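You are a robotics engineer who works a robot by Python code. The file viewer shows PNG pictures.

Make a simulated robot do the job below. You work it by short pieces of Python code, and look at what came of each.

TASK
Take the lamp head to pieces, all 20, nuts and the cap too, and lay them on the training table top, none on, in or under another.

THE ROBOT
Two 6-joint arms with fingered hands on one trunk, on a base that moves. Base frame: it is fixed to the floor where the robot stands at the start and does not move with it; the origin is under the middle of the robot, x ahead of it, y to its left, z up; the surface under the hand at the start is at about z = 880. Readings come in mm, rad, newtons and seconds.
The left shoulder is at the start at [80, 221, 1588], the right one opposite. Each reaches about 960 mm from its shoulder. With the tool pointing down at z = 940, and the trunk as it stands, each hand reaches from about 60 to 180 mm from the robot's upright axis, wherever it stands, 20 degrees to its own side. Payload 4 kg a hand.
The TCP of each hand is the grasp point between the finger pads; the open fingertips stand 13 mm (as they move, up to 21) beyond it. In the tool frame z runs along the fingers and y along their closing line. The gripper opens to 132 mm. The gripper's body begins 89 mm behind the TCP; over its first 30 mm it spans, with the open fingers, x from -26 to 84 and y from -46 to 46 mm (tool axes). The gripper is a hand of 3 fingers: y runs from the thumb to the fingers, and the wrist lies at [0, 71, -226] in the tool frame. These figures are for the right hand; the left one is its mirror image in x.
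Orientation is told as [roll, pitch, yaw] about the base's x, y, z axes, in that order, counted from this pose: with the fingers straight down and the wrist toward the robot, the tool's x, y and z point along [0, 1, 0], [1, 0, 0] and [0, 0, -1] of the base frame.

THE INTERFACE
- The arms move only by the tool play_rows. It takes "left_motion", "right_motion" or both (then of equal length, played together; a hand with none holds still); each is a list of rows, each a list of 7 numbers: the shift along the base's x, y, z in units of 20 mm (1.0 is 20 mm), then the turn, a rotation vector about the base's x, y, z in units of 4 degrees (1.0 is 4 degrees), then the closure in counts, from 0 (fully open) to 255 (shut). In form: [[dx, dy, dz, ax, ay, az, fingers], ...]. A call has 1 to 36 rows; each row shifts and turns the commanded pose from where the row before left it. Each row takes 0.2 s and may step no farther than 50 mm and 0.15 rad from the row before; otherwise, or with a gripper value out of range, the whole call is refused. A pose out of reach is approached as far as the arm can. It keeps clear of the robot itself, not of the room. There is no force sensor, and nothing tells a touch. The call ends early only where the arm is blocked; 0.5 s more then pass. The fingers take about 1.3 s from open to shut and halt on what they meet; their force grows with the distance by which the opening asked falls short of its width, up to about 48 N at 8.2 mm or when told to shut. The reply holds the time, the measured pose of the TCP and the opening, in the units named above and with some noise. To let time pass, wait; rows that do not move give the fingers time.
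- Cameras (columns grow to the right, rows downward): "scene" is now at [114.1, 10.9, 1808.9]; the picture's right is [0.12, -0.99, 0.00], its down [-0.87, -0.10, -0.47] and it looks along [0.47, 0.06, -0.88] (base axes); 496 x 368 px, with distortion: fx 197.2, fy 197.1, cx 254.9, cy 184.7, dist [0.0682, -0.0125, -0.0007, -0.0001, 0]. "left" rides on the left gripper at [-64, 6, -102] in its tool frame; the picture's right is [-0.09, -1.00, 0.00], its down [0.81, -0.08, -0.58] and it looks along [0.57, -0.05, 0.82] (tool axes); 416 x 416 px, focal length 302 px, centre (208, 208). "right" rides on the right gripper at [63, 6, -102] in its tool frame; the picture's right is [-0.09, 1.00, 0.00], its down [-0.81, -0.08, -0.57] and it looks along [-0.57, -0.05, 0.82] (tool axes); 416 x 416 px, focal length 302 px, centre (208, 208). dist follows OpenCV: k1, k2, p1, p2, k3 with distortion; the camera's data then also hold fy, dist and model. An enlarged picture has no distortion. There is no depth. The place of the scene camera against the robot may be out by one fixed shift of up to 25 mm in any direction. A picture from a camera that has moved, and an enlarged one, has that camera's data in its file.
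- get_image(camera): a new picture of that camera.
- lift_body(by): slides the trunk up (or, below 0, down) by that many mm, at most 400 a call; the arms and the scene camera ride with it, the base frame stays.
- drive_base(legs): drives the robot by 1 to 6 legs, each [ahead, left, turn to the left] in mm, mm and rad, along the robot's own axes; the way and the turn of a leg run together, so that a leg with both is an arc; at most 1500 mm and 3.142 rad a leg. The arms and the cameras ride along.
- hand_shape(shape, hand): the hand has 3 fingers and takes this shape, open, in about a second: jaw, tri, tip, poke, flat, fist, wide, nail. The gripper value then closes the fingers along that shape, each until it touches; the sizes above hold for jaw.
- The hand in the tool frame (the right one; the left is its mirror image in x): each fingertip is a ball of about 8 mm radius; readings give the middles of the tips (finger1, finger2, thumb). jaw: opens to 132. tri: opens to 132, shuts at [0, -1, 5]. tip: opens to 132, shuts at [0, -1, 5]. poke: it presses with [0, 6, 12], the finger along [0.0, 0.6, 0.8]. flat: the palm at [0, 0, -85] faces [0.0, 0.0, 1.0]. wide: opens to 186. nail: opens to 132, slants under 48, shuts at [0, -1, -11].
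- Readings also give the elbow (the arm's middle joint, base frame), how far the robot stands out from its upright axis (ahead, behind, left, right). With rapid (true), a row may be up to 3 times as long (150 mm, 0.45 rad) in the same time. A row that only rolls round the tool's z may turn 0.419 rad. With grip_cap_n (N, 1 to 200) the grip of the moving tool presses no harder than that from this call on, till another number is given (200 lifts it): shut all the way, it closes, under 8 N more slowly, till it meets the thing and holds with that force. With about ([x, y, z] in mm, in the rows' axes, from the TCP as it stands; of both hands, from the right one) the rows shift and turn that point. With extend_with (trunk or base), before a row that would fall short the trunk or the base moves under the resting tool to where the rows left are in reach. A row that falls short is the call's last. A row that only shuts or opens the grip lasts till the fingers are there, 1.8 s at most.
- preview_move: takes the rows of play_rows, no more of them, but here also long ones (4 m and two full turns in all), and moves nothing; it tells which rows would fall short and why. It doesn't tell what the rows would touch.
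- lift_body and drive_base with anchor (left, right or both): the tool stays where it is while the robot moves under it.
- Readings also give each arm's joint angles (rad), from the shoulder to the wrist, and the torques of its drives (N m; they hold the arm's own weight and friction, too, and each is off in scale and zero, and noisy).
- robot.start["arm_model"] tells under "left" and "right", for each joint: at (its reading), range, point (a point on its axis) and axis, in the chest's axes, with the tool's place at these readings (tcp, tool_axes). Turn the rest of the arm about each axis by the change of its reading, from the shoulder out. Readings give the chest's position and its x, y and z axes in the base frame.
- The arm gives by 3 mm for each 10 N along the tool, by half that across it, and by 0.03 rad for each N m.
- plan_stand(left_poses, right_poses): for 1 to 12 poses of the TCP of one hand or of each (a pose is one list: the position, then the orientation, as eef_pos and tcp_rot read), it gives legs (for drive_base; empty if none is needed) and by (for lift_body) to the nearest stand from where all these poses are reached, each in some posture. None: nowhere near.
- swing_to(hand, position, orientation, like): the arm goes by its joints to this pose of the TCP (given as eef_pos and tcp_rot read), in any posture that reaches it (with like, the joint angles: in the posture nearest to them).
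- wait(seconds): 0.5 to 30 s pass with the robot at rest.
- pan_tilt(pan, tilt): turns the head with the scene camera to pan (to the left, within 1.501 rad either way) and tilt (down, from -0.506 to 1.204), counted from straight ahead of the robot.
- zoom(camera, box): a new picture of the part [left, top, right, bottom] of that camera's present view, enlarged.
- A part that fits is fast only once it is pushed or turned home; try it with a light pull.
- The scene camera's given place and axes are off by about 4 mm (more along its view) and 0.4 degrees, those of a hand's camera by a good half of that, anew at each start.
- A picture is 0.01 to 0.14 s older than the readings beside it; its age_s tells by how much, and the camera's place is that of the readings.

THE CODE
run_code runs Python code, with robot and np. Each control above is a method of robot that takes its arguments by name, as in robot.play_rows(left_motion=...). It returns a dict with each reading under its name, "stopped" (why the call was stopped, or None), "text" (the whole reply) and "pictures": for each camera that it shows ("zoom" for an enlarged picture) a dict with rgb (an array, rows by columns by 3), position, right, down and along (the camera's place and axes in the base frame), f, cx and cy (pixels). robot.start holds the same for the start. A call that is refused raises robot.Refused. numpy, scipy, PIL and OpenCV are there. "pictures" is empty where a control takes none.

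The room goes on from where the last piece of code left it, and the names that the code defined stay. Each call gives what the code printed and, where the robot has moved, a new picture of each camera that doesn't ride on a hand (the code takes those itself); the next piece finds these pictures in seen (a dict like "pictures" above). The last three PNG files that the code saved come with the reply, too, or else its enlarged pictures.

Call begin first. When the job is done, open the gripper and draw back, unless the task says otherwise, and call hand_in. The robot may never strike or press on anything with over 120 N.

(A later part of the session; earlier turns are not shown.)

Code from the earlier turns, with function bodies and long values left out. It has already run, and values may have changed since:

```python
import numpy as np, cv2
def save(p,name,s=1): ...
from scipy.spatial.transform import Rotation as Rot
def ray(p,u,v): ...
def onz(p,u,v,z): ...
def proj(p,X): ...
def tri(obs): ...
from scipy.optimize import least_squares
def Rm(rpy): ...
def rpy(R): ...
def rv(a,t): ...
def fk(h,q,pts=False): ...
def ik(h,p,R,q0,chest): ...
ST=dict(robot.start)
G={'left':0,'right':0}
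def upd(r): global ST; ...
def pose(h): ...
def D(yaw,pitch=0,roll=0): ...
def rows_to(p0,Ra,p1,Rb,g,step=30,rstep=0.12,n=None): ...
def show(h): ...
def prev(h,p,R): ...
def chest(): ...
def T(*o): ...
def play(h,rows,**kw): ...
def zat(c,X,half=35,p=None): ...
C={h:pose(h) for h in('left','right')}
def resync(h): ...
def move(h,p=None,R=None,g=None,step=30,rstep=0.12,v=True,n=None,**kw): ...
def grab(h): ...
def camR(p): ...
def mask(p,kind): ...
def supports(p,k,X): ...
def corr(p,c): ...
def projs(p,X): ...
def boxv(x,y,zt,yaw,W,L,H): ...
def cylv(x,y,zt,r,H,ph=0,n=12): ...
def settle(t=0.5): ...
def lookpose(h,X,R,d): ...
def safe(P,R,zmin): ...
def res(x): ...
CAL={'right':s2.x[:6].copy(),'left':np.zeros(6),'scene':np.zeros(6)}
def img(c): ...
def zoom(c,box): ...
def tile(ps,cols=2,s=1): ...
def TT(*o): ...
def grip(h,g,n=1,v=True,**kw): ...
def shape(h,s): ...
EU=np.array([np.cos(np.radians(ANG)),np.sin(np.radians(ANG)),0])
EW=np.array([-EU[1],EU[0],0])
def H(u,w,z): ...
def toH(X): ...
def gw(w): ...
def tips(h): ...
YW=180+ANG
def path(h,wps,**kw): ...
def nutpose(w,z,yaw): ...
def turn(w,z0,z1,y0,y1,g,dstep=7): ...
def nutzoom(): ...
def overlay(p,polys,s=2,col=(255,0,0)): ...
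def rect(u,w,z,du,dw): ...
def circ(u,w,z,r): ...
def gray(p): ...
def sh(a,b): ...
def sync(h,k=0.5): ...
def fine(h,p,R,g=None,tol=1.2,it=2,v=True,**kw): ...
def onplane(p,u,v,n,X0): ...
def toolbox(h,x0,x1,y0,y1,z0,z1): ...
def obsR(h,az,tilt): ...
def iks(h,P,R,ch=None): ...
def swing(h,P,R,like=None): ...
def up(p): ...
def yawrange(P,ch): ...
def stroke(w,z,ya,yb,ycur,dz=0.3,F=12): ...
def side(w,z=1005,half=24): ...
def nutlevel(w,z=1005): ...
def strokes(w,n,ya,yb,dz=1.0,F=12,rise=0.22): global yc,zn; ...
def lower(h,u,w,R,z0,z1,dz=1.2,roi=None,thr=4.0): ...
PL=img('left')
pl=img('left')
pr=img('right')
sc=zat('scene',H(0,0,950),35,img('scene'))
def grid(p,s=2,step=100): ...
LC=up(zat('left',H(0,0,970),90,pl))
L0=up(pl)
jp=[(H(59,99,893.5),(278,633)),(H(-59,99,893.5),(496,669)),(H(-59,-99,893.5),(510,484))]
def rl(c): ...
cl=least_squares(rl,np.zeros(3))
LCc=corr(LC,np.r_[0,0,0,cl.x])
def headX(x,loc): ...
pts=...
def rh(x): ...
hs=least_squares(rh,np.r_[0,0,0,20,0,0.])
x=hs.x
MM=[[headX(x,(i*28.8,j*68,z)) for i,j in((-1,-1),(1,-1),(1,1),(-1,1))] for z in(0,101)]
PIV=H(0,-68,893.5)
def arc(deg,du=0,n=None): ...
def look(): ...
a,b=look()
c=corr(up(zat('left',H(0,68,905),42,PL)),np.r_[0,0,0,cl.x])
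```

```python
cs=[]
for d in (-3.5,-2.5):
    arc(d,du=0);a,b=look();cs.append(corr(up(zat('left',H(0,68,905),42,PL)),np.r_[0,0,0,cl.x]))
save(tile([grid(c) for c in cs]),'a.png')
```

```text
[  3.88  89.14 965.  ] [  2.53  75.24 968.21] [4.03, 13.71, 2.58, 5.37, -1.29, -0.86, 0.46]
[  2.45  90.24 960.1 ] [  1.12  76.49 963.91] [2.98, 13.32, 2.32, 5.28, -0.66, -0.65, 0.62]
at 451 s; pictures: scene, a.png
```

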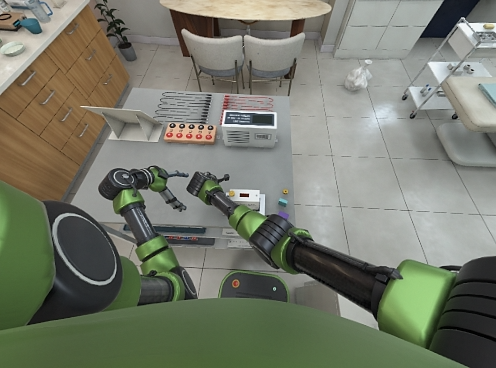

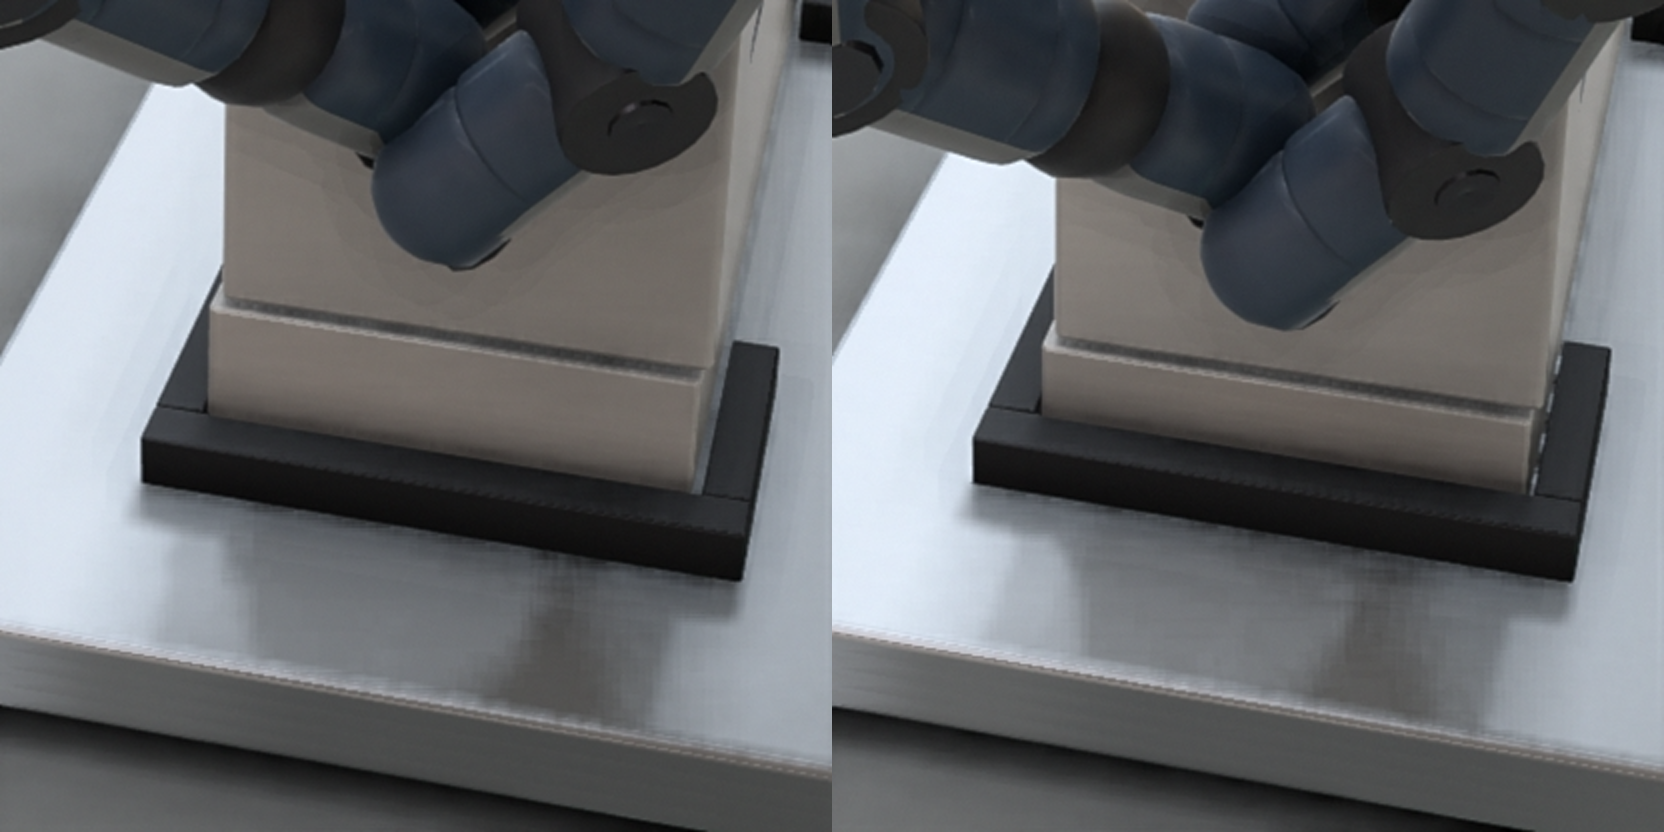

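```python
P,R=C['right'];move('right',P+EW*12,R,step=1.5)
c=corr(up(zat('left',H(0,68,905),42,PL)),np.r_[0,0,0,cl.x])
P,R=C['right'];move('right',P+[0,0,70],R,step=8);sync('right',0.8)
move('right',H(0,60,1060),D(YW),step=10)
grip('right',gw(40),2)
fine('right',H(0,-20,1060),D(YW));pa=img('right')
M=[rect(0,0,994.5,57.5,136),circ(0,55.1,1009,12.6),rect(0,0,893.5,118,198)]
PL=img('left');d=corr(up(zat('left',H(0,30,955),85,PL)),np.r_[0,0,0,cl.x])
e=zat('right',H(0,0,985),45,pa)
save(tile([grid(c),overlay(pa,M),overlay(d,M),grid(e)]),'a.png')
```

```text
right at [563.6 200.8 958.6] err [-0.26 -1.46  0.29] [0.04 0.53 0.06] w 0.0 q [-0.96  0.62  0.    0.69 -0.56 -0.98 -2.6 ]
right at [ 563.1  203.6 1025.9] err [-0.76  1.34 -2.41] [0.13 0.58 0.15] w 0.0 q [-0.96  0.56  0.    1.01 -0.49 -1.2  -2.75]
right at [ 561.8  158.9 1060.8] err [-0.18 -1.77  0.8 ] [-0.47  0.08  0.09] w 0.0 q [-0.86  0.32  0.    1.49 -0.5  -1.32 -2.34]
grip 177.72727272727275 w 39.4 [[12.5, 27.7, 5.4], [-12.1, 28.0, 5.2], [0.1, -29.7, 4.0]]
right fine H [   0.04  -18.84 1059.7 ] err [-0.04  1.16 -0.3 ] [-0.04 -0.23  0.09] q [-0.74  0.17  0.    1.69 -0.43 -1.3  -2.48]
at 462 s; pictures: scene, a.png
```

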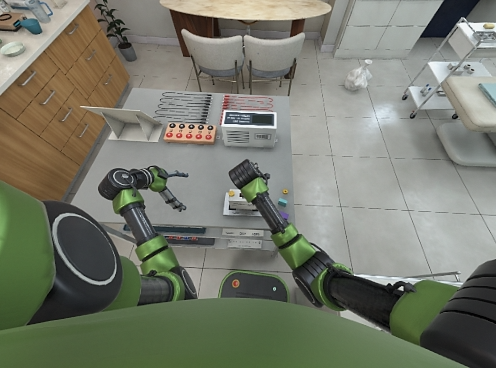

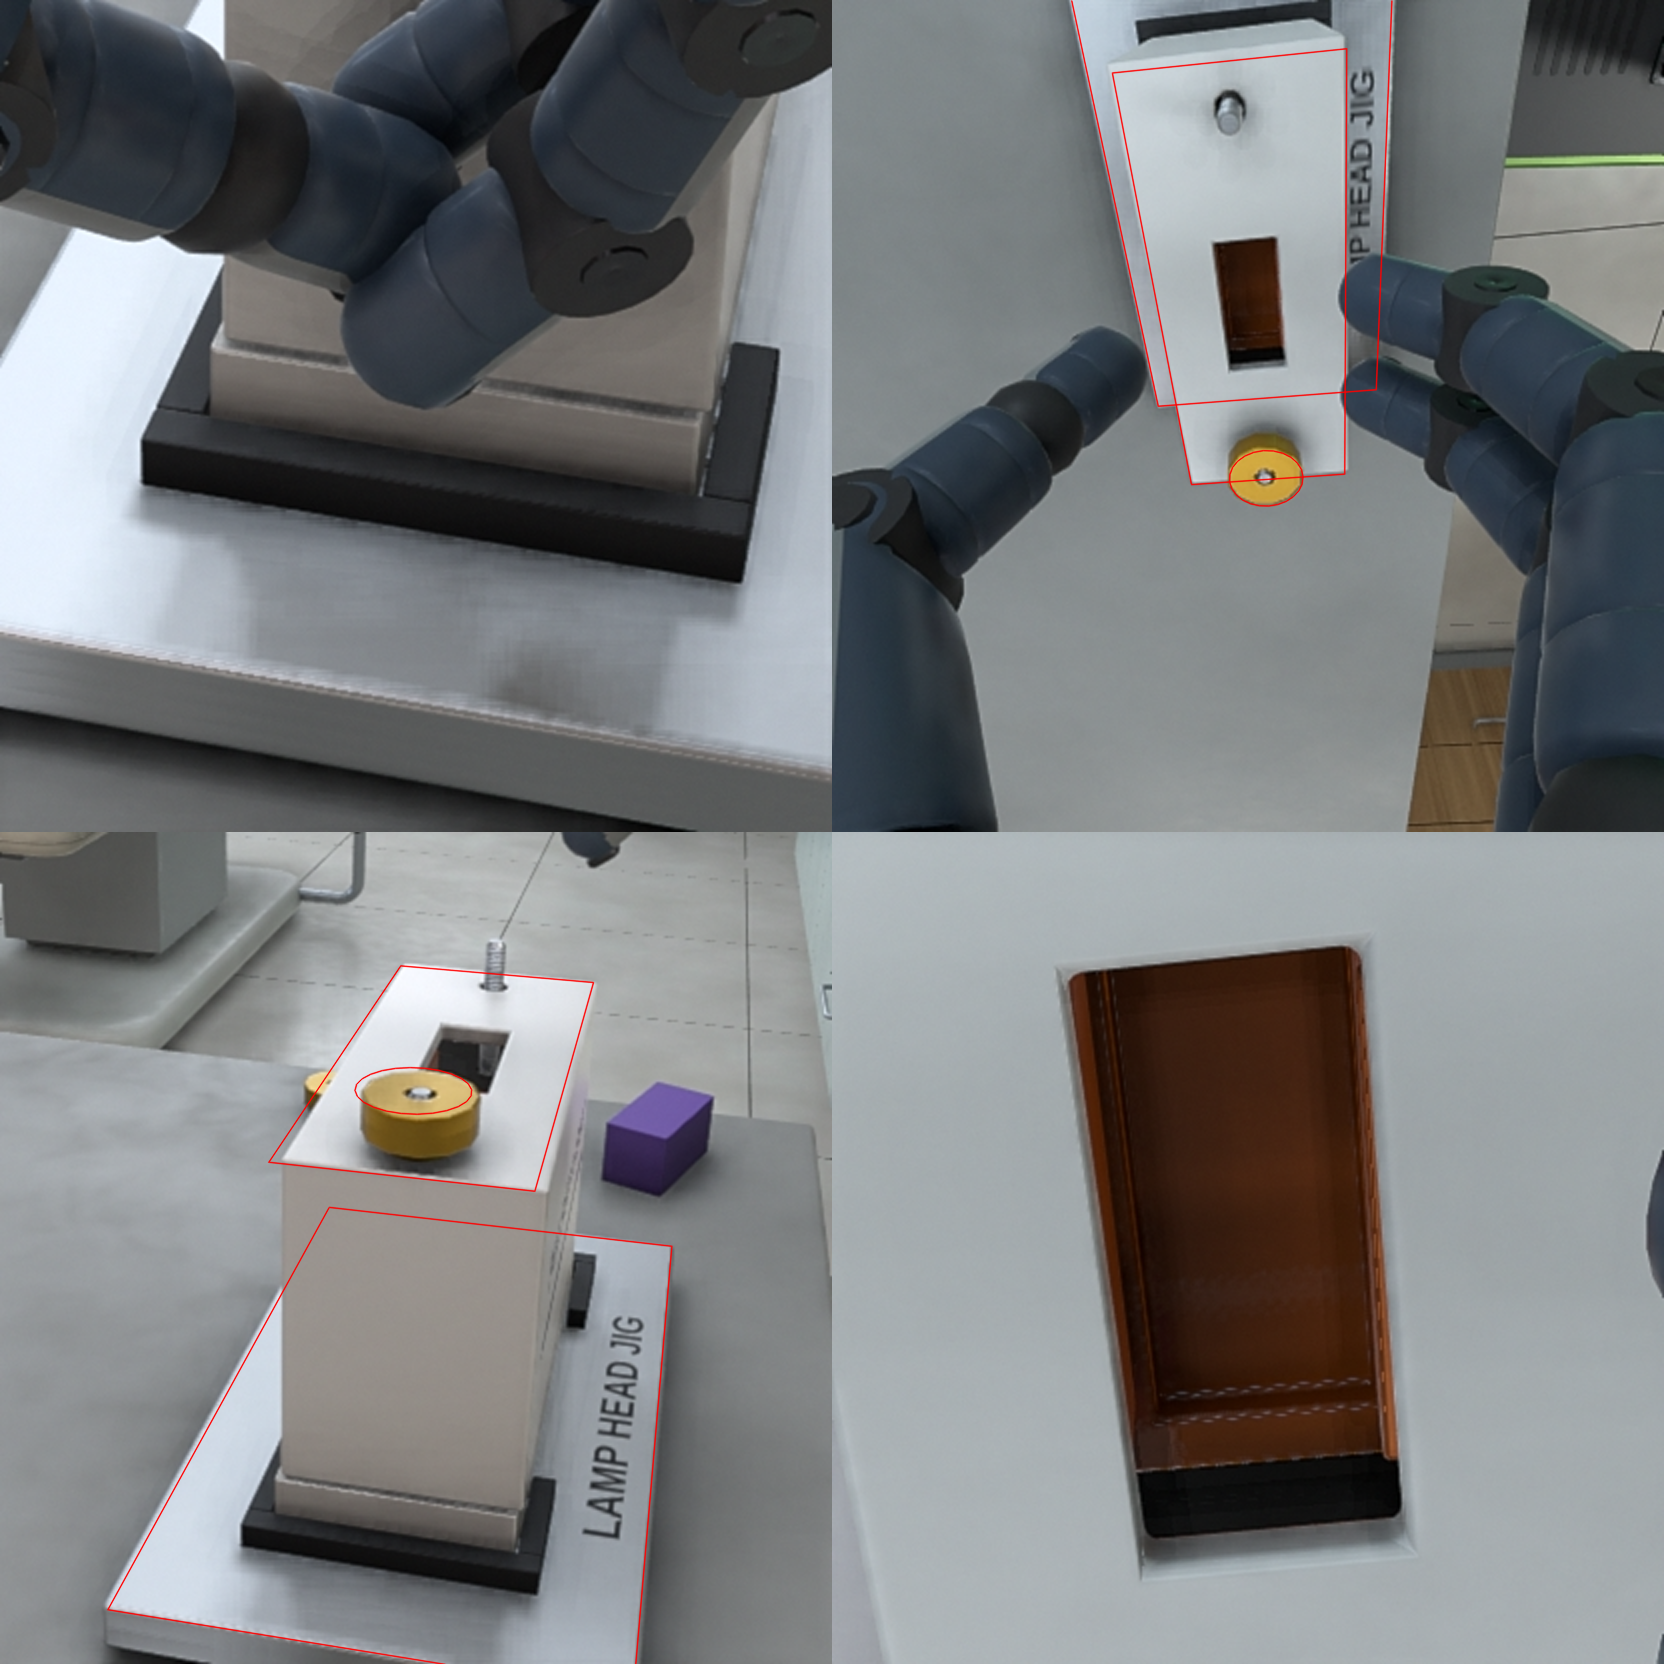

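```python
CAL['left']=np.array([0,0,0,-cl.x[0],-cl.x[1],cl.x[2]])
PL=img('left')
def seam():
    p=robot.get_image(camera='left')['pictures']['left']
    return gray(p)
u0,v0=proj(PL,H(0,68,906));SROI=(slice(int(v0)-14,int(v0)+14),slice(int(u0)-40,int(u0)+40));SREF=seam()[SROI]
def seamdiff():
    b=seam()[SROI];return float(np.abs((b-b.mean())/b.std()-(SREF-SREF.mean())/SREF.std()).mean())
def stroke(w,z,ya,yb,ycur,dz=0.3,F=10,gc=231):
    go=gw(34)
    if G['right']>go+1: grip('right',go,1,v=False);sync('right',0.4)
    e0=np.zeros(3)
    if ycur!=ya:
        if not path('right',turn(w,z,z,ycur,ya,go,dstep=8.3)): return False
        sync('right',0.3);e0=pose('right')[0]-nutpose(w,z,ya)[0]
        if np.linalg.norm(e0)>1.8: fine('right',*nutpose(w,z,ya),v=False);e0=pose('right')[0]-nutpose(w,z,ya)[0]
    grip('right',gc,2,v=False,grip_cap_n=F);w0=ST['right_width'];s0=seamdiff()
    tp=np.array(ST['right_fingertips']);span=tp[:2,1].mean()-tp[2,1]
    if s0>0.3 or span<29.5: print('ANOMALY',w0,s0,tp);return False
    ok=path('right',turn(w,z,z+dz,ya,yb,gc,dstep=8.3));s1=seamdiff()
    print('stroke e0',e0,'w',w0,ST['right_width'],'span %.1f seam %.2f %.2f'%(span,s0,s1),'e1',pose('right')[0]-nutpose(w,z+dz,yb)[0],np.array(ST['right_joint torques'])[[1,3,6]])
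    return ok and s1<0.3
print(seamdiff())
WN=54.8
move('right',*nutpose(WN,1045,150),g=gw(34),v=False)
move('right',*nutpose(WN,1024,122),v=False)
zn=1011.3
fine('right',*nutpose(WN,zn,120),step=5);yc=120
strokes(WN,2,120,211,dz=0.3,F=10,rise=0.2)
```

```text
0.014228332787752151
right fine H [   1.28   51.93 1011.6 ] err [ 0.82 -1.65  0.3 ] [ 0.21  0.32 -0.02] q [-0.88  0.53  0.    1.03 -0.66 -1.78 -1.28]
stroke e0 [0. 0. 0.] w 20.1 19.7 span 33.0 seam 0.10 0.14 e1 [-0.64  0.25 -1.1 ] [11.91  7.38  1.12]
   level 994.03 zn 1011.5
stroke e0 [ 0.52 -1.35 -0.3 ] w 18.4 17.5 span 32.5 seam 0.12 0.10 e1 [ 0.16 -0.25  0.  ] [10.74  7.48  0.75]
   level 995.65 zn 1011.7
jump
at 482 s; pictures: scene, a.png
```

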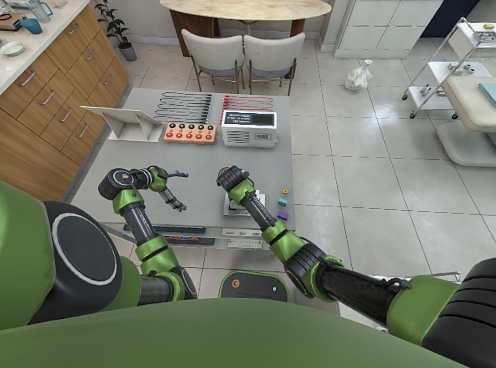

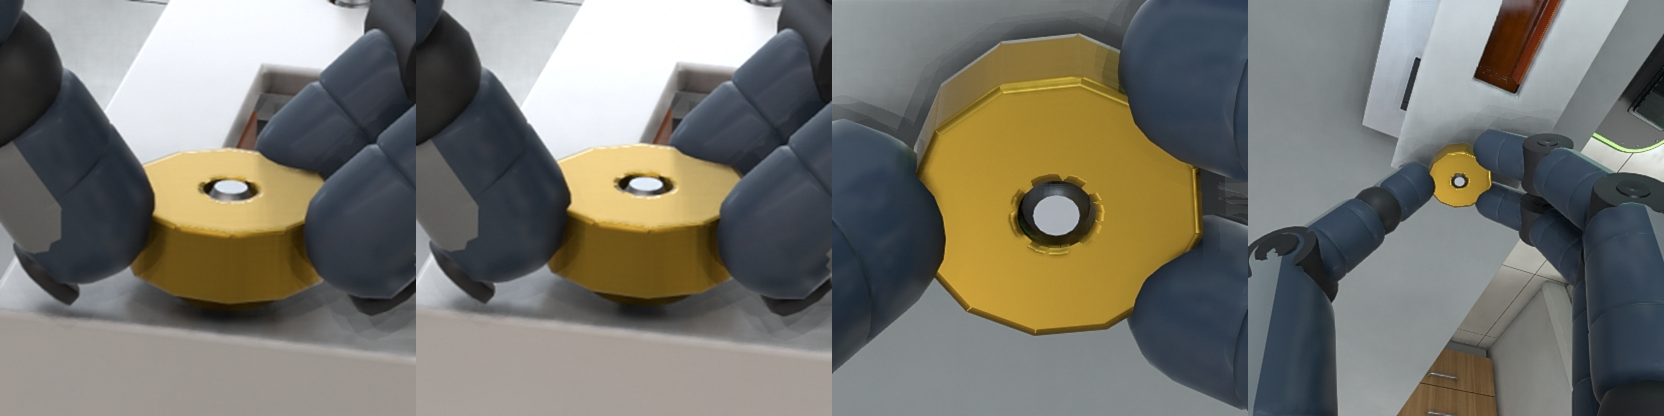

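```python
u1,v1=proj(PL,H(0,55,1005));BOXN=[int(u1)-26,int(v1)-26,int(u1)+26,int(v1)+26]
def nutlevel(w,z=1005):
    s=up(zoom('left',BOXN));m=mask(s,'nut');n,lab,st,cen=cv2.connectedComponentsWithStats(m)
    i=1+np.argmax(st[1:,4]);return -st[i,1]/8.6,s
def strokes(w,n,ya,yb,dz=1.0,F=10,rise=0.2,jump=9):
    global zn,yc
    ss=[];prev=None
    for i in range(n):
        ok=stroke(w,zn,ya,yb,yc,dz=dz,F=F)
        if not ok:break
        yc=yb;zn+=rise
        lv,s=nutlevel(w);print('   level',round(lv,2),'zn',round(zn,1))
        ss.append(s)
        if prev is not None and abs(lv-prev)>jump: print('jump');break
        prev=lv
    save(tile(ss[-6:]+[nutzoom(),img('right')],4),'a.png')
zn-=0.5
strokes(WN,10,120,211,dz=0.3)
```

```text
stroke e0 [0.22 0.55 0.  ] w 19.7 19.2 span 34.1 seam 0.12 0.11 e1 [-0.04 -0.05 -0.8 ] [10.19  6.64  0.81]
   level -18.14 zn 1011.4
stroke e0 [-0.58  0.65 -1.3 ] w 18.6 17.9 span 33.0 seam 0.13 0.11 e1 [-0.94  0.65 -0.1 ] [11.98  7.44  0.8 ]
   level -17.44 zn 1011.6
stroke e0 [-0.48 -1.05 -0.3 ] w 19.1 18.4 span 33.8 seam 0.11 0.12 e1 [ 0.06  1.85 -0.3 ] [11.97  7.48  0.88]
   level -17.09 zn 1011.8
stroke e0 [-0.88  0.25 -0.1 ] w 19.0 17.7 span 33.7 seam 0.12 0.12 e1 [0.16 1.55 0.5 ] [12.    7.71  0.77]
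   level -17.91 zn 1012.0
stroke e0 [ 0.72 -0.45  0.3 ] w 18.1 17.6 span 33.4 seam 0.13 0.12 e1 [ 0.36  0.45 -0.1 ] [11.64  7.67  0.97]
   level -17.79 zn 1012.2
stroke e0 [-0.38 -0.05 -1.7 ] w 19.6 18.5 span 32.7 seam 0.11 0.09 e1 [-0.24 -0.25  0.6 ] [12.63  7.78  0.86]
   level -17.33 zn 1012.4
stroke e0 [ 0.42 -0.15  0.5 ] w 19.0 17.2 span 33.1 seam 0.10 0.10 e1 [-0.34  1.25 -0.7 ] [11.21  7.07  0.77]
   level -17.91 zn 1012.6
stroke e0 [ 0.12 -0.05  0.1 ] w 19.9 18.5 span 33.1 seam 0.12 0.10 e1 [-0.44 -0.15 -0.  ] [11.58  7.34  0.87]
   level -17.44 zn 1012.8
stroke e0 [-0.68  1.45 -0.  ] w 18.7 17.1 span 34.1 seam 0.12 0.11 e1 [1.26 0.05 1.1 ] [12.09  7.92  0.81]
   level -17.56 zn 1013.0
stroke e0 [0.22 0.95 0.9 ] w 19.0 18.3 span 33.5 seam 0.12 0.14 e1 [-0.04  1.55  0.5 ] [9.74 6.61 0.91]
   level -17.33 zn 1013.2
at 575 s; pictures: scene, a.png
```

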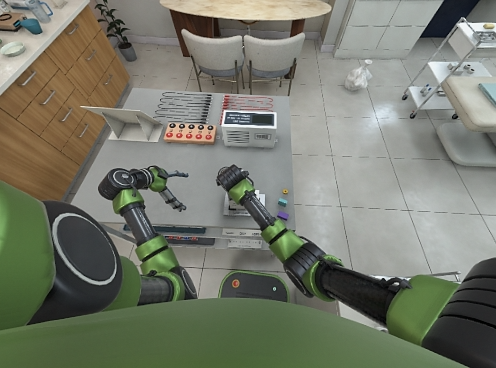

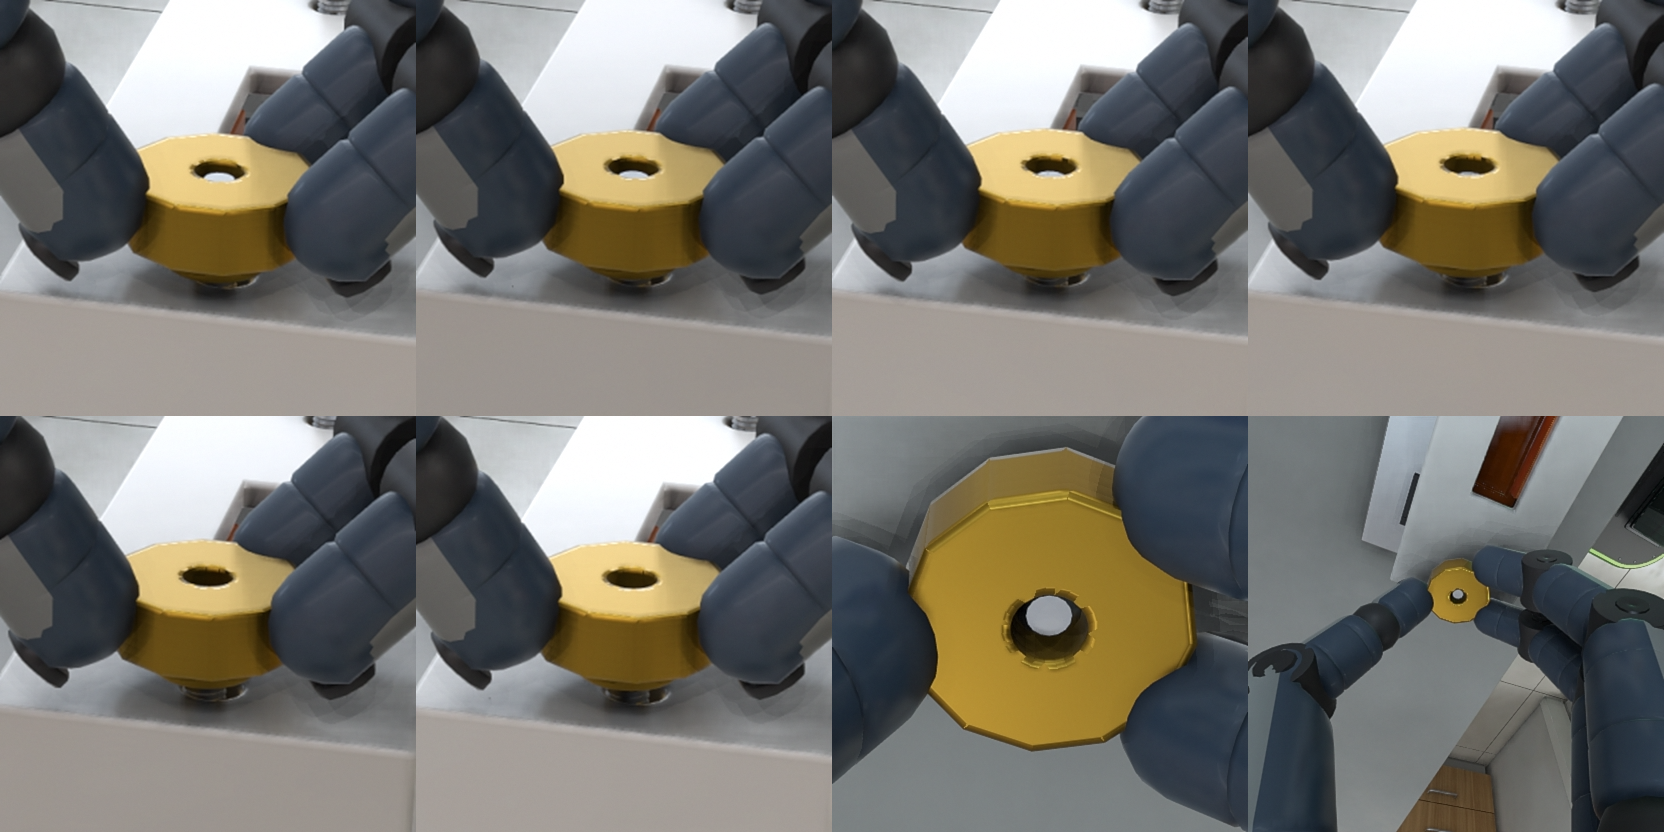

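```python
def nutlevel(w,z=1005):
    s=up(zoom('left',BOXN));m=mask(s,'nut');n,lab,st,cen=cv2.connectedComponentsWithStats(m)
    i=1+np.argmax(st[1:,4]);return -(st[i,1]+st[i,3])/8.6,s
zn-=0.4
strokes(WN,5,120,211,dz=1.4,jump=0.8)
```

```text
stroke e0 [-1.28  1.25 -0.  ] w 19.9 19.7 span 31.9 seam 0.13 0.11 e1 [ 0.56  0.05 -0.9 ] [13.3   8.68  0.84]
   level -31.86 zn 1013.0
stroke e0 [-0.48  0.45  0.6 ] w 20.5 19.8 span 31.9 seam 0.11 0.11 e1 [ 0.66 -0.25 -1.1 ] [11.54  7.23  0.89]
   level -30.81 zn 1013.2
jump
at 592 s; pictures: scene, a.png
```

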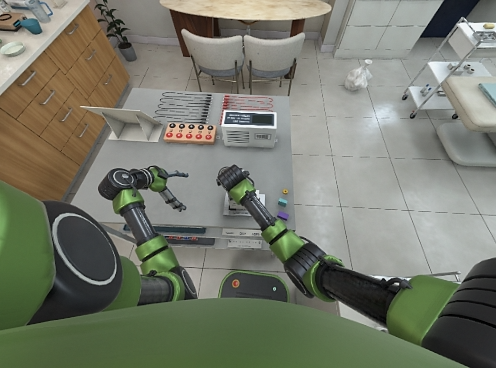

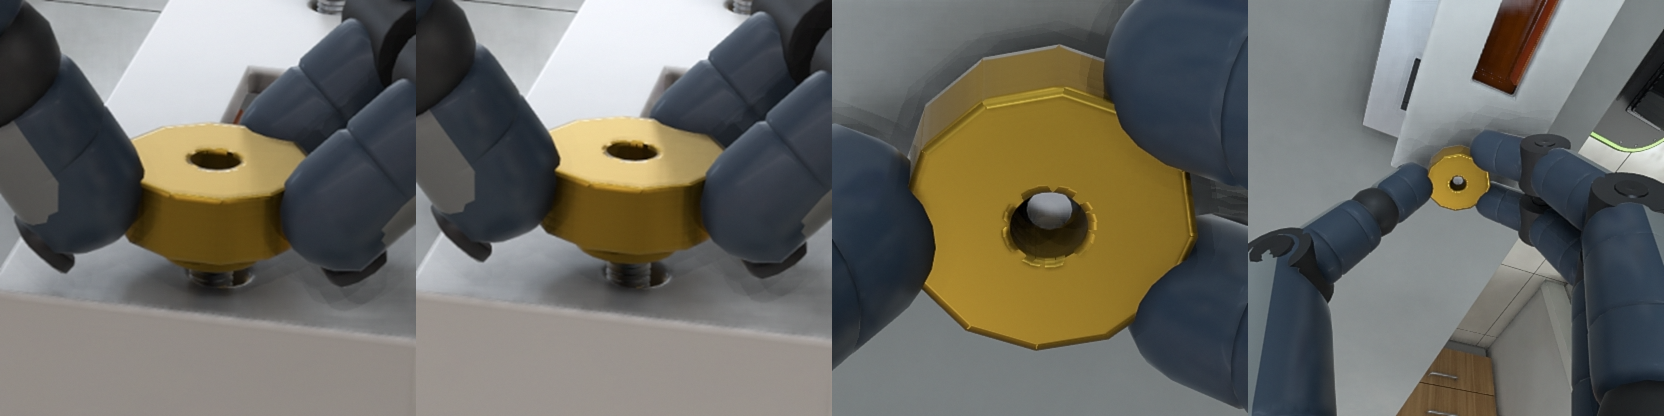

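```python
ss=[]
for z in (1017,1020,1025,1035):
    move('right',*nutpose(WN,z,211),step=2,v=False);sd=seamdiff();print(z,toH(pose('right')[0]),np.array(ST['right_joint torques'])[[1,3]],ST['right_width'],sd);ss.append(side(WN,1012,32))
    if sd>0.25: break
save(tile(ss,4),'a.png')
```

```text
1017 [   0.33   55.7  1016.6 ] [12.08  7.49] 19.8 0.13199760019779205
1020 [   0.58   56.39 1020.6 ] [11.87  7.55] 19.8 0.10854168981313705
1025 [  -0.35   55.95 1023.9 ] [12.18  7.57] 19.5 0.12452753633260727
1035 [   0.72   55.48 1033.7 ] [12.27  7.3 ] 19.5 0.13097357749938965
at 596 s; pictures: scene, a.png
```

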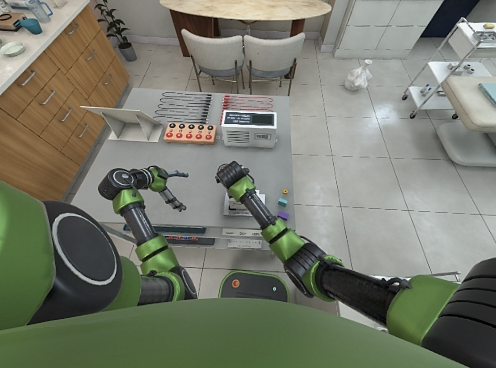

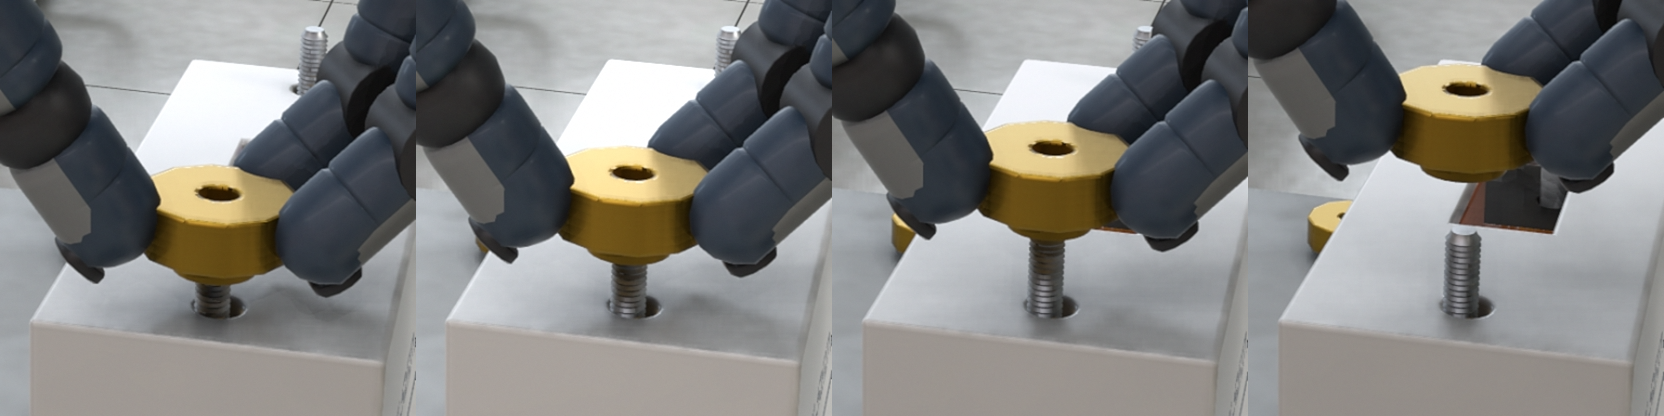

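```python
move('right',H(0,55,1055),step=10,v=False)
move('right',H(145,-205,1055),D(YW-20),v=False,step=22)
move('right',H(145,-205,930),v=False,step=22)
lower('right',145,-205,D(YW-20),899,893.5,roi=(185,160,230,205))
pa=img('right')
grip('right',gw(36),2);sync('right');pb=img('right')
move('right',H(145,-205,950),step=10,v=False);pc=img('right')
save(tile([pa,pb,pc],3),'a.png',1.2)
```

```text
['z897.8 e0.2 dt0.3 d2.1', 'z896.6 e0.7 dt-0.9 d2.1', 'z895.4 e0.7 dt0.3 d2.1', 'z894.2 e0.6 dt-0.3 d2.7']
grip 185.45454545454547 w 30.5 [[11.8, 21.5, 4.4], [-12.2, 21.8, 3.5], [0.8, -21.3, 3.1]]
at 610 s; pictures: scene, a.png
```

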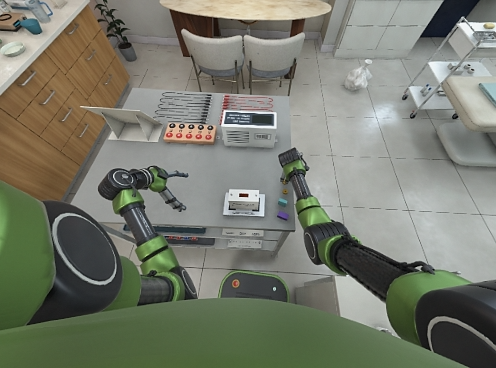

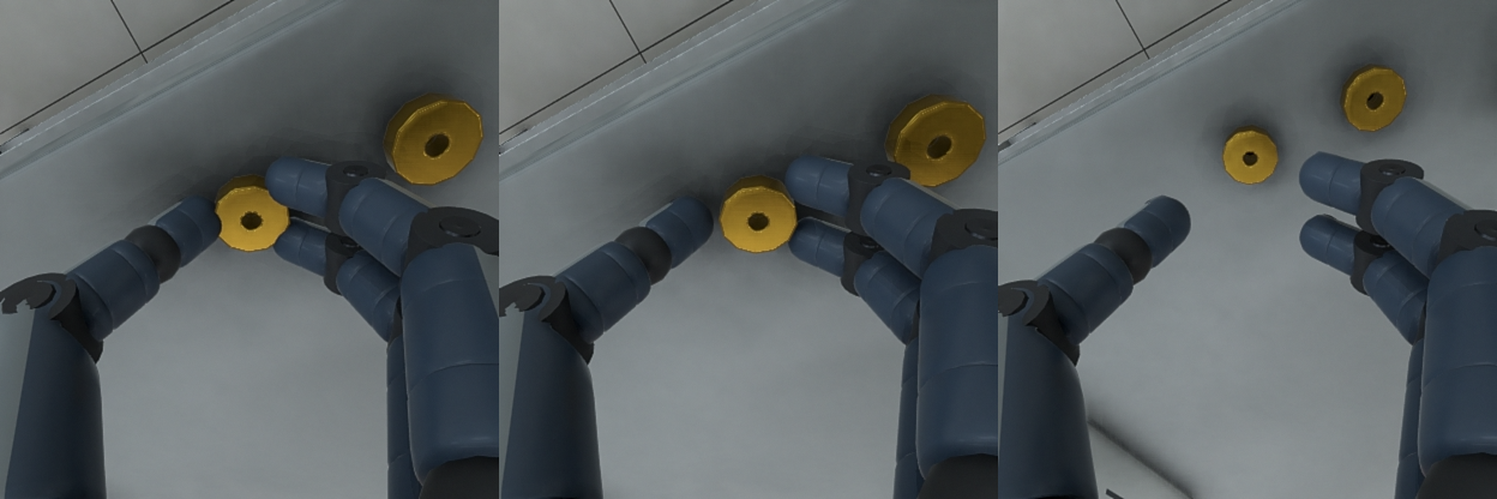

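```python
def opento(h,w,**kw):
    for i in range(4):
        grip(h,gw(w),2,v=False,**kw)
        if abs(ST[h+'_width']-w)<2.5: break
    print('open',ST[h+'_width'])
def chain(h,poses,ch=None,q=None):
    q=np.array(ST[h+'_joint angles']) if q is None else q
    for P,R in poses:
        q,e=ik(h,np.array(P,float),R,q,chest() if ch is None else ch);print(toH(P),round(np.degrees(rpy(R)[2])%360),q,'OK' if e<0.001 else 'FAIL %.3f'%e)
    return q
chain('left',[(H(0,200,1080),D(YW)),(H(0,100,1060),D(YW)),(H(0,0,1060),D(YW)),(H(0,0,980),D(YW)),(H(0,0,1100),D(YW)),(H(50,300,1100),D(YW-20)),(H(100,520,1100),D(YW)),(H(100,520,953),D(YW)),(H(150,450,953),D(YW))])
print(iks('left',H(0,0,980),D(YW)))
RR=obsR('right',100,32);PR=lookpose('right',H(0,0,985),RR,380)
chain('right',[(H(100,-205,1080),D(YW-20)),(PR,RR)])
```

```text
[   0.  200. 1080.] 184 [ 0.32 -0.13  0.    2.07 -2.86  1.26 -0.27] FAIL 0.108
[  -0.  100. 1060.] 184 [ 0.12 -0.16  0.    2.03 -2.86  1.16 -0.12] FAIL 0.234
[   0.    0. 1060.] 184 [-0.08 -0.11  0.    1.96 -2.86  1.14  0.04] FAIL 0.365
[  0.   0. 980.] 184 [-0.1  -0.13  0.    1.74 -2.86  0.9  -0.  ] FAIL 0.342
[   0.    0. 1100.] 184 [-0.08 -0.08  0.    2.05 -2.86  1.27  0.07] FAIL 0.373
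[  50.  300. 1100.] 164 [ 0.51  0.13  0.    1.86 -2.66  1.47 -0.71] OK
[ 100.  520. 1100.] 184 [ 0.79  0.52  0.    1.28 -2.68  1.28 -0.74] OK
[100. 520. 953.] 184 [ 0.79  0.59  0.    0.74 -2.55  0.86 -1.02] OK
[150. 450. 953.] 184 [ 0.64  0.57  0.    0.76 -2.63  0.79 -0.84] OK
[array([-0.36, -0.08,  0.  ,  1.74, -0.32, -1.03, -2.64]), array([-0.36, -0.08,  0.  ,  1.74,  2.83,  1.03,  0.51])]
[ 100. -205. 1080.] 164 [-0.31  0.25  0.    1.63 -0.38 -1.3  -2.56] OK
[  12.97 -241.33 1081.36] 190 [ 0.05  0.01  0.    1.89  0.46 -1.27 -3.  ] FAIL 0.185
at 610 s; pictures: none, as the robot has not moved
```

```python
move('right',H(145,-205,1060),v=False)
move('right',H(0,-1.3,1060),D(YW),g=gw(80),v=False,grip_cap_n=12)
r=upd(robot.lift_body(by=-120,anchor='both'));print(r['stopped'],chest());show('left');show('right');print(toH(pose('right')[0]),pose('left')[0]-C['left'][0])
resync('left');resync('right')
opento('right',80)
fine('right',H(0,-1.3,1030),D(YW));pa=img('right')
fine('right',H(0,-1.3,979),D(YW),step=10);pb=img('right');PL=img('left')
M=[rect(0,-1.3,994.5,57.5,136),rect(0,0,893.5,118,198)]
save(tile([overlay(pa,M),overlay(pb,M),overlay(up(zat('left',H(0,30,955),85,PL)),M)],3),'a.png',0.75)
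```

```text
None [  92.     3.  1466.7]
left [ 513.2  332.9 1081.9] [  31.86    0.06 -169.94] w 131.8 q [ 0.71  0.01  0.    2.24 -2.39  1.7  -0.01] chest z 1466.7
right [ 567.7   98.1 1060. ] [   0.      0.11 -176.18] w 79.4 q [-0.77  0.3   0.    1.88 -0.43 -1.6  -2.58] chest z 1466.7
[   1.52   -2.81 1060.  ] [ 1.91 -3.31  0.54]
open 79.4
right fine H [  -1.18   -1.12 1030.  ] err [-1.19  0.1   0.  ] [-0.12  0.11 -0.02] q [-0.77  0.27  0.    1.83 -0.43 -1.54 -2.55]
right fine H [ -0.57  -1.06 979.4 ] err [-0.59  0.2   0.4 ] [-0.12  0.11 -0.02] q [-0.77  0.23  0.    1.73 -0.44 -1.41 -2.49]
at 624 s; pictures: scene, a.png
```

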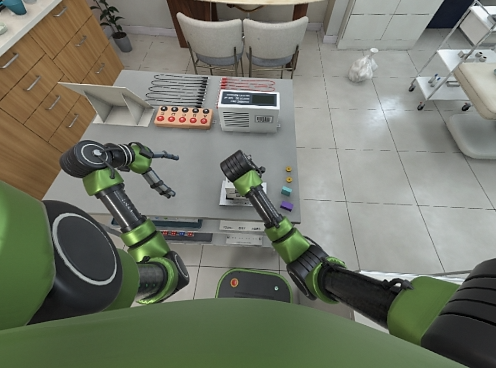

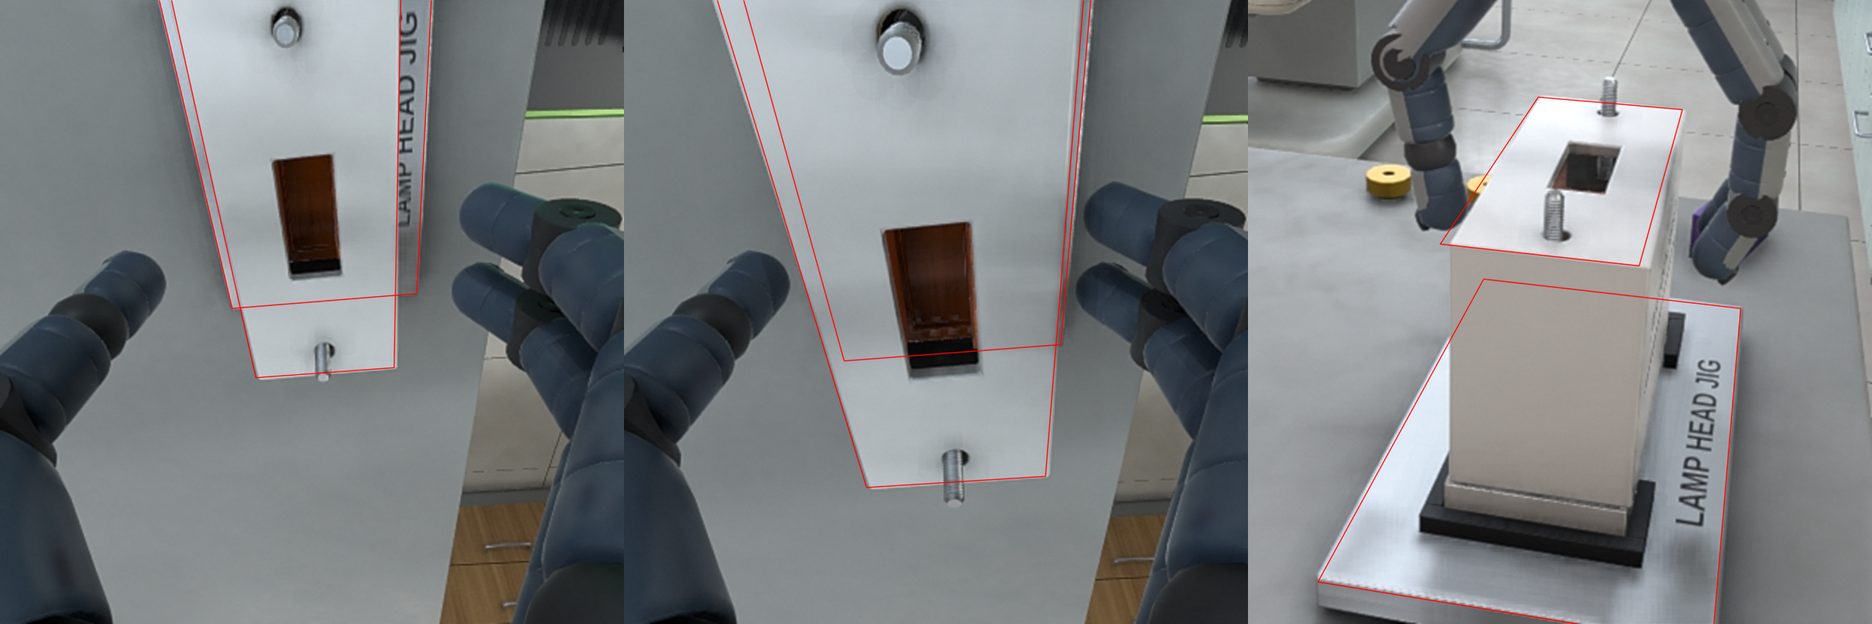

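```python
def closeto(h,w,F,n=2):
    grip(h,gw(w),n,v=False,grip_cap_n=F);prev=None
    for i in range(3):
        tp=np.array(ST[h+'_fingertips']);span=tp[:2,1].mean()-tp[2,1]
        if prev is not None and abs(span-prev)<0.8: break
        prev=span;grip(h,gw(w),2,v=False)
    print('closed w',ST[h+'_width'],'span-16 %.1f'%(span-16),ST[h+'_fingertips'])
def lview(z=955,half=85,w=30): return up(zat('left',H(0,w,z),half,PL))
closeto('right',50,12)
ss=[lview()]
for z in (984,992,1002):
    move('right',H(-0.3,-1.0,z),step=2,v=False);print(z,toH(pose('right')[0]),np.array(ST['right_joint torques'])[[1,3]]);ss.append(lview())
save(tile(ss,4),'a.png',1.1)
```

```text
closed w 53.1 span-16 53.5 [[12.5, 34.8, 4.9], [-11.8, 35.0, 5.0], [0.1, -34.6, 3.7]]
984 [ -1.29   0.19 982.4 ] [12.45  7.36]
992 [ -2.28   0.35 991.3 ] [12.1   7.13]
1002 [  -0.66    2.05 1001.6 ] [11.58  7.17]
at 629 s; pictures: scene, a.png
```

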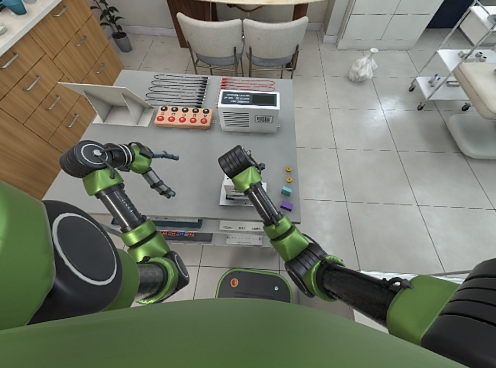

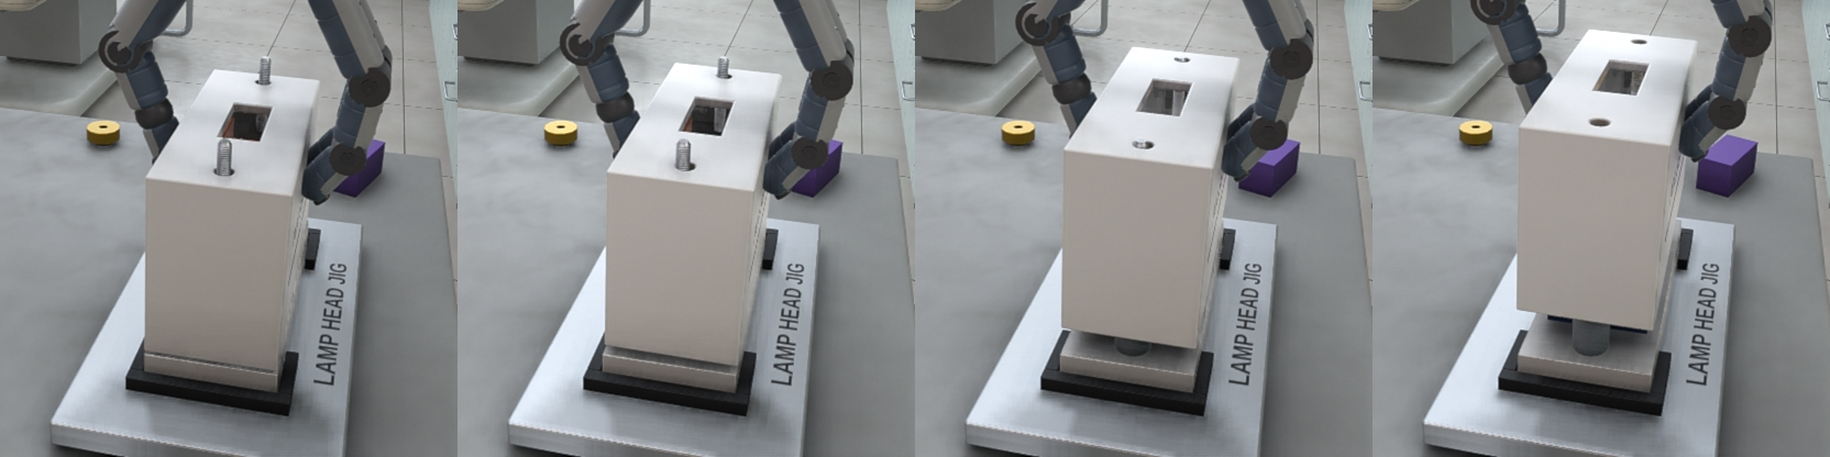

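```python
ss=[]
for z in (1020,1040,1060,1080):
    move('right',H(0,-2.0,z),step=3,v=False);print(z,toH(pose('right')[0]),np.array(ST['right_joint torques'])[[1,3]]);ss.append(lview(965,90))
    if ST['right_joint torques'][1]>15: break
save(tile(ss,4),'a.png',1.1)
```

```text
1020 [  -0.85   -0.64 1020.4 ] [11.89  7.14]
1040 [  -0.18    0.31 1040.  ] [12.28  6.58]
1060 [  -0.35    0.73 1061.4 ] [12.75  6.83]
1080 [   0.23   -1.02 1078.9 ] [12.7   6.54]
at 636 s; pictures: scene, a.png
```

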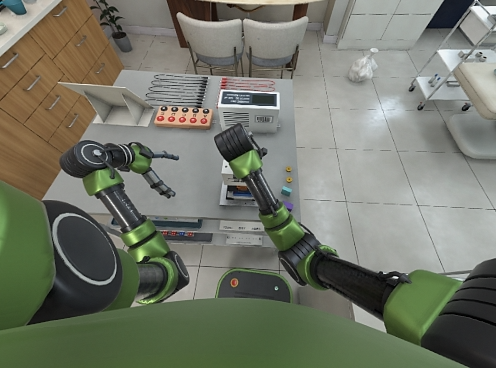

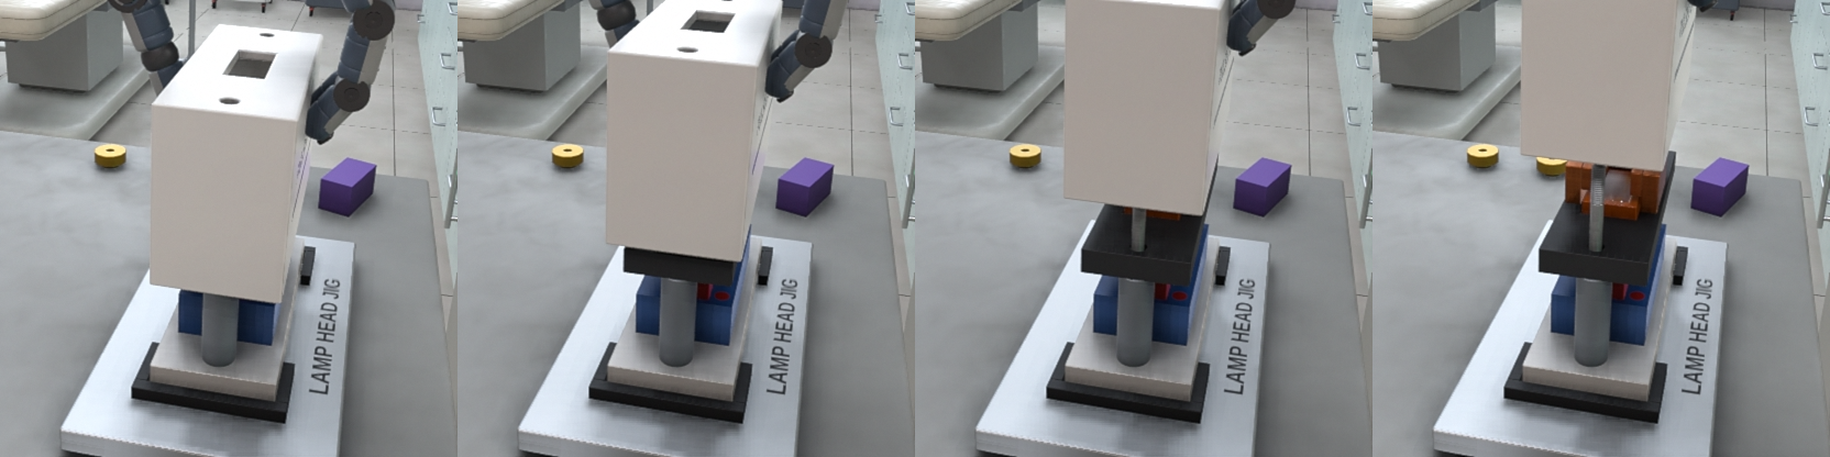

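```python
move('right',H(0,-2.0,1112),step=5)
print('wall',TT((10,530,385),(11,1466,521)),TT((10,500,418),(11,1437,564)),TT((10,500,580),(11,1479,757)))
print(ST['stands out'],ST['left_elbow'],ST['right_elbow'])
s=lview(975,100)
r=upd(robot.pan_tilt(pan=1.45,tilt=1.2));a=img('scene')
r=upd(robot.pan_tilt(pan=0.117,tilt=1.073))
save(tile([grid(s),grid(a)]),'a.png')
```

```text
right at [ 564.5  101.  1113.1] err [-1.63  2.2   1.1 ] [ 0.02  0.09 -0.08] w 53.3 q [-0.77  0.39  0.    1.94 -0.44 -1.74 -2.64]
wall (array([-532.92,  945.6 ,   22.85]), [7.2, 7.2]) (array([-385.94, 1008.91,   41.14]), [0.5, 0.5]) (array([-279.44, 1523.99,  198.53]), [0.5, 0.5])
[549.0, 290.0, 500.0, 320.0] [197.7, 244.6, 1092.8] [297.0, -98.6, 1135.9]
at 642 s; pictures: scene, a.png
```

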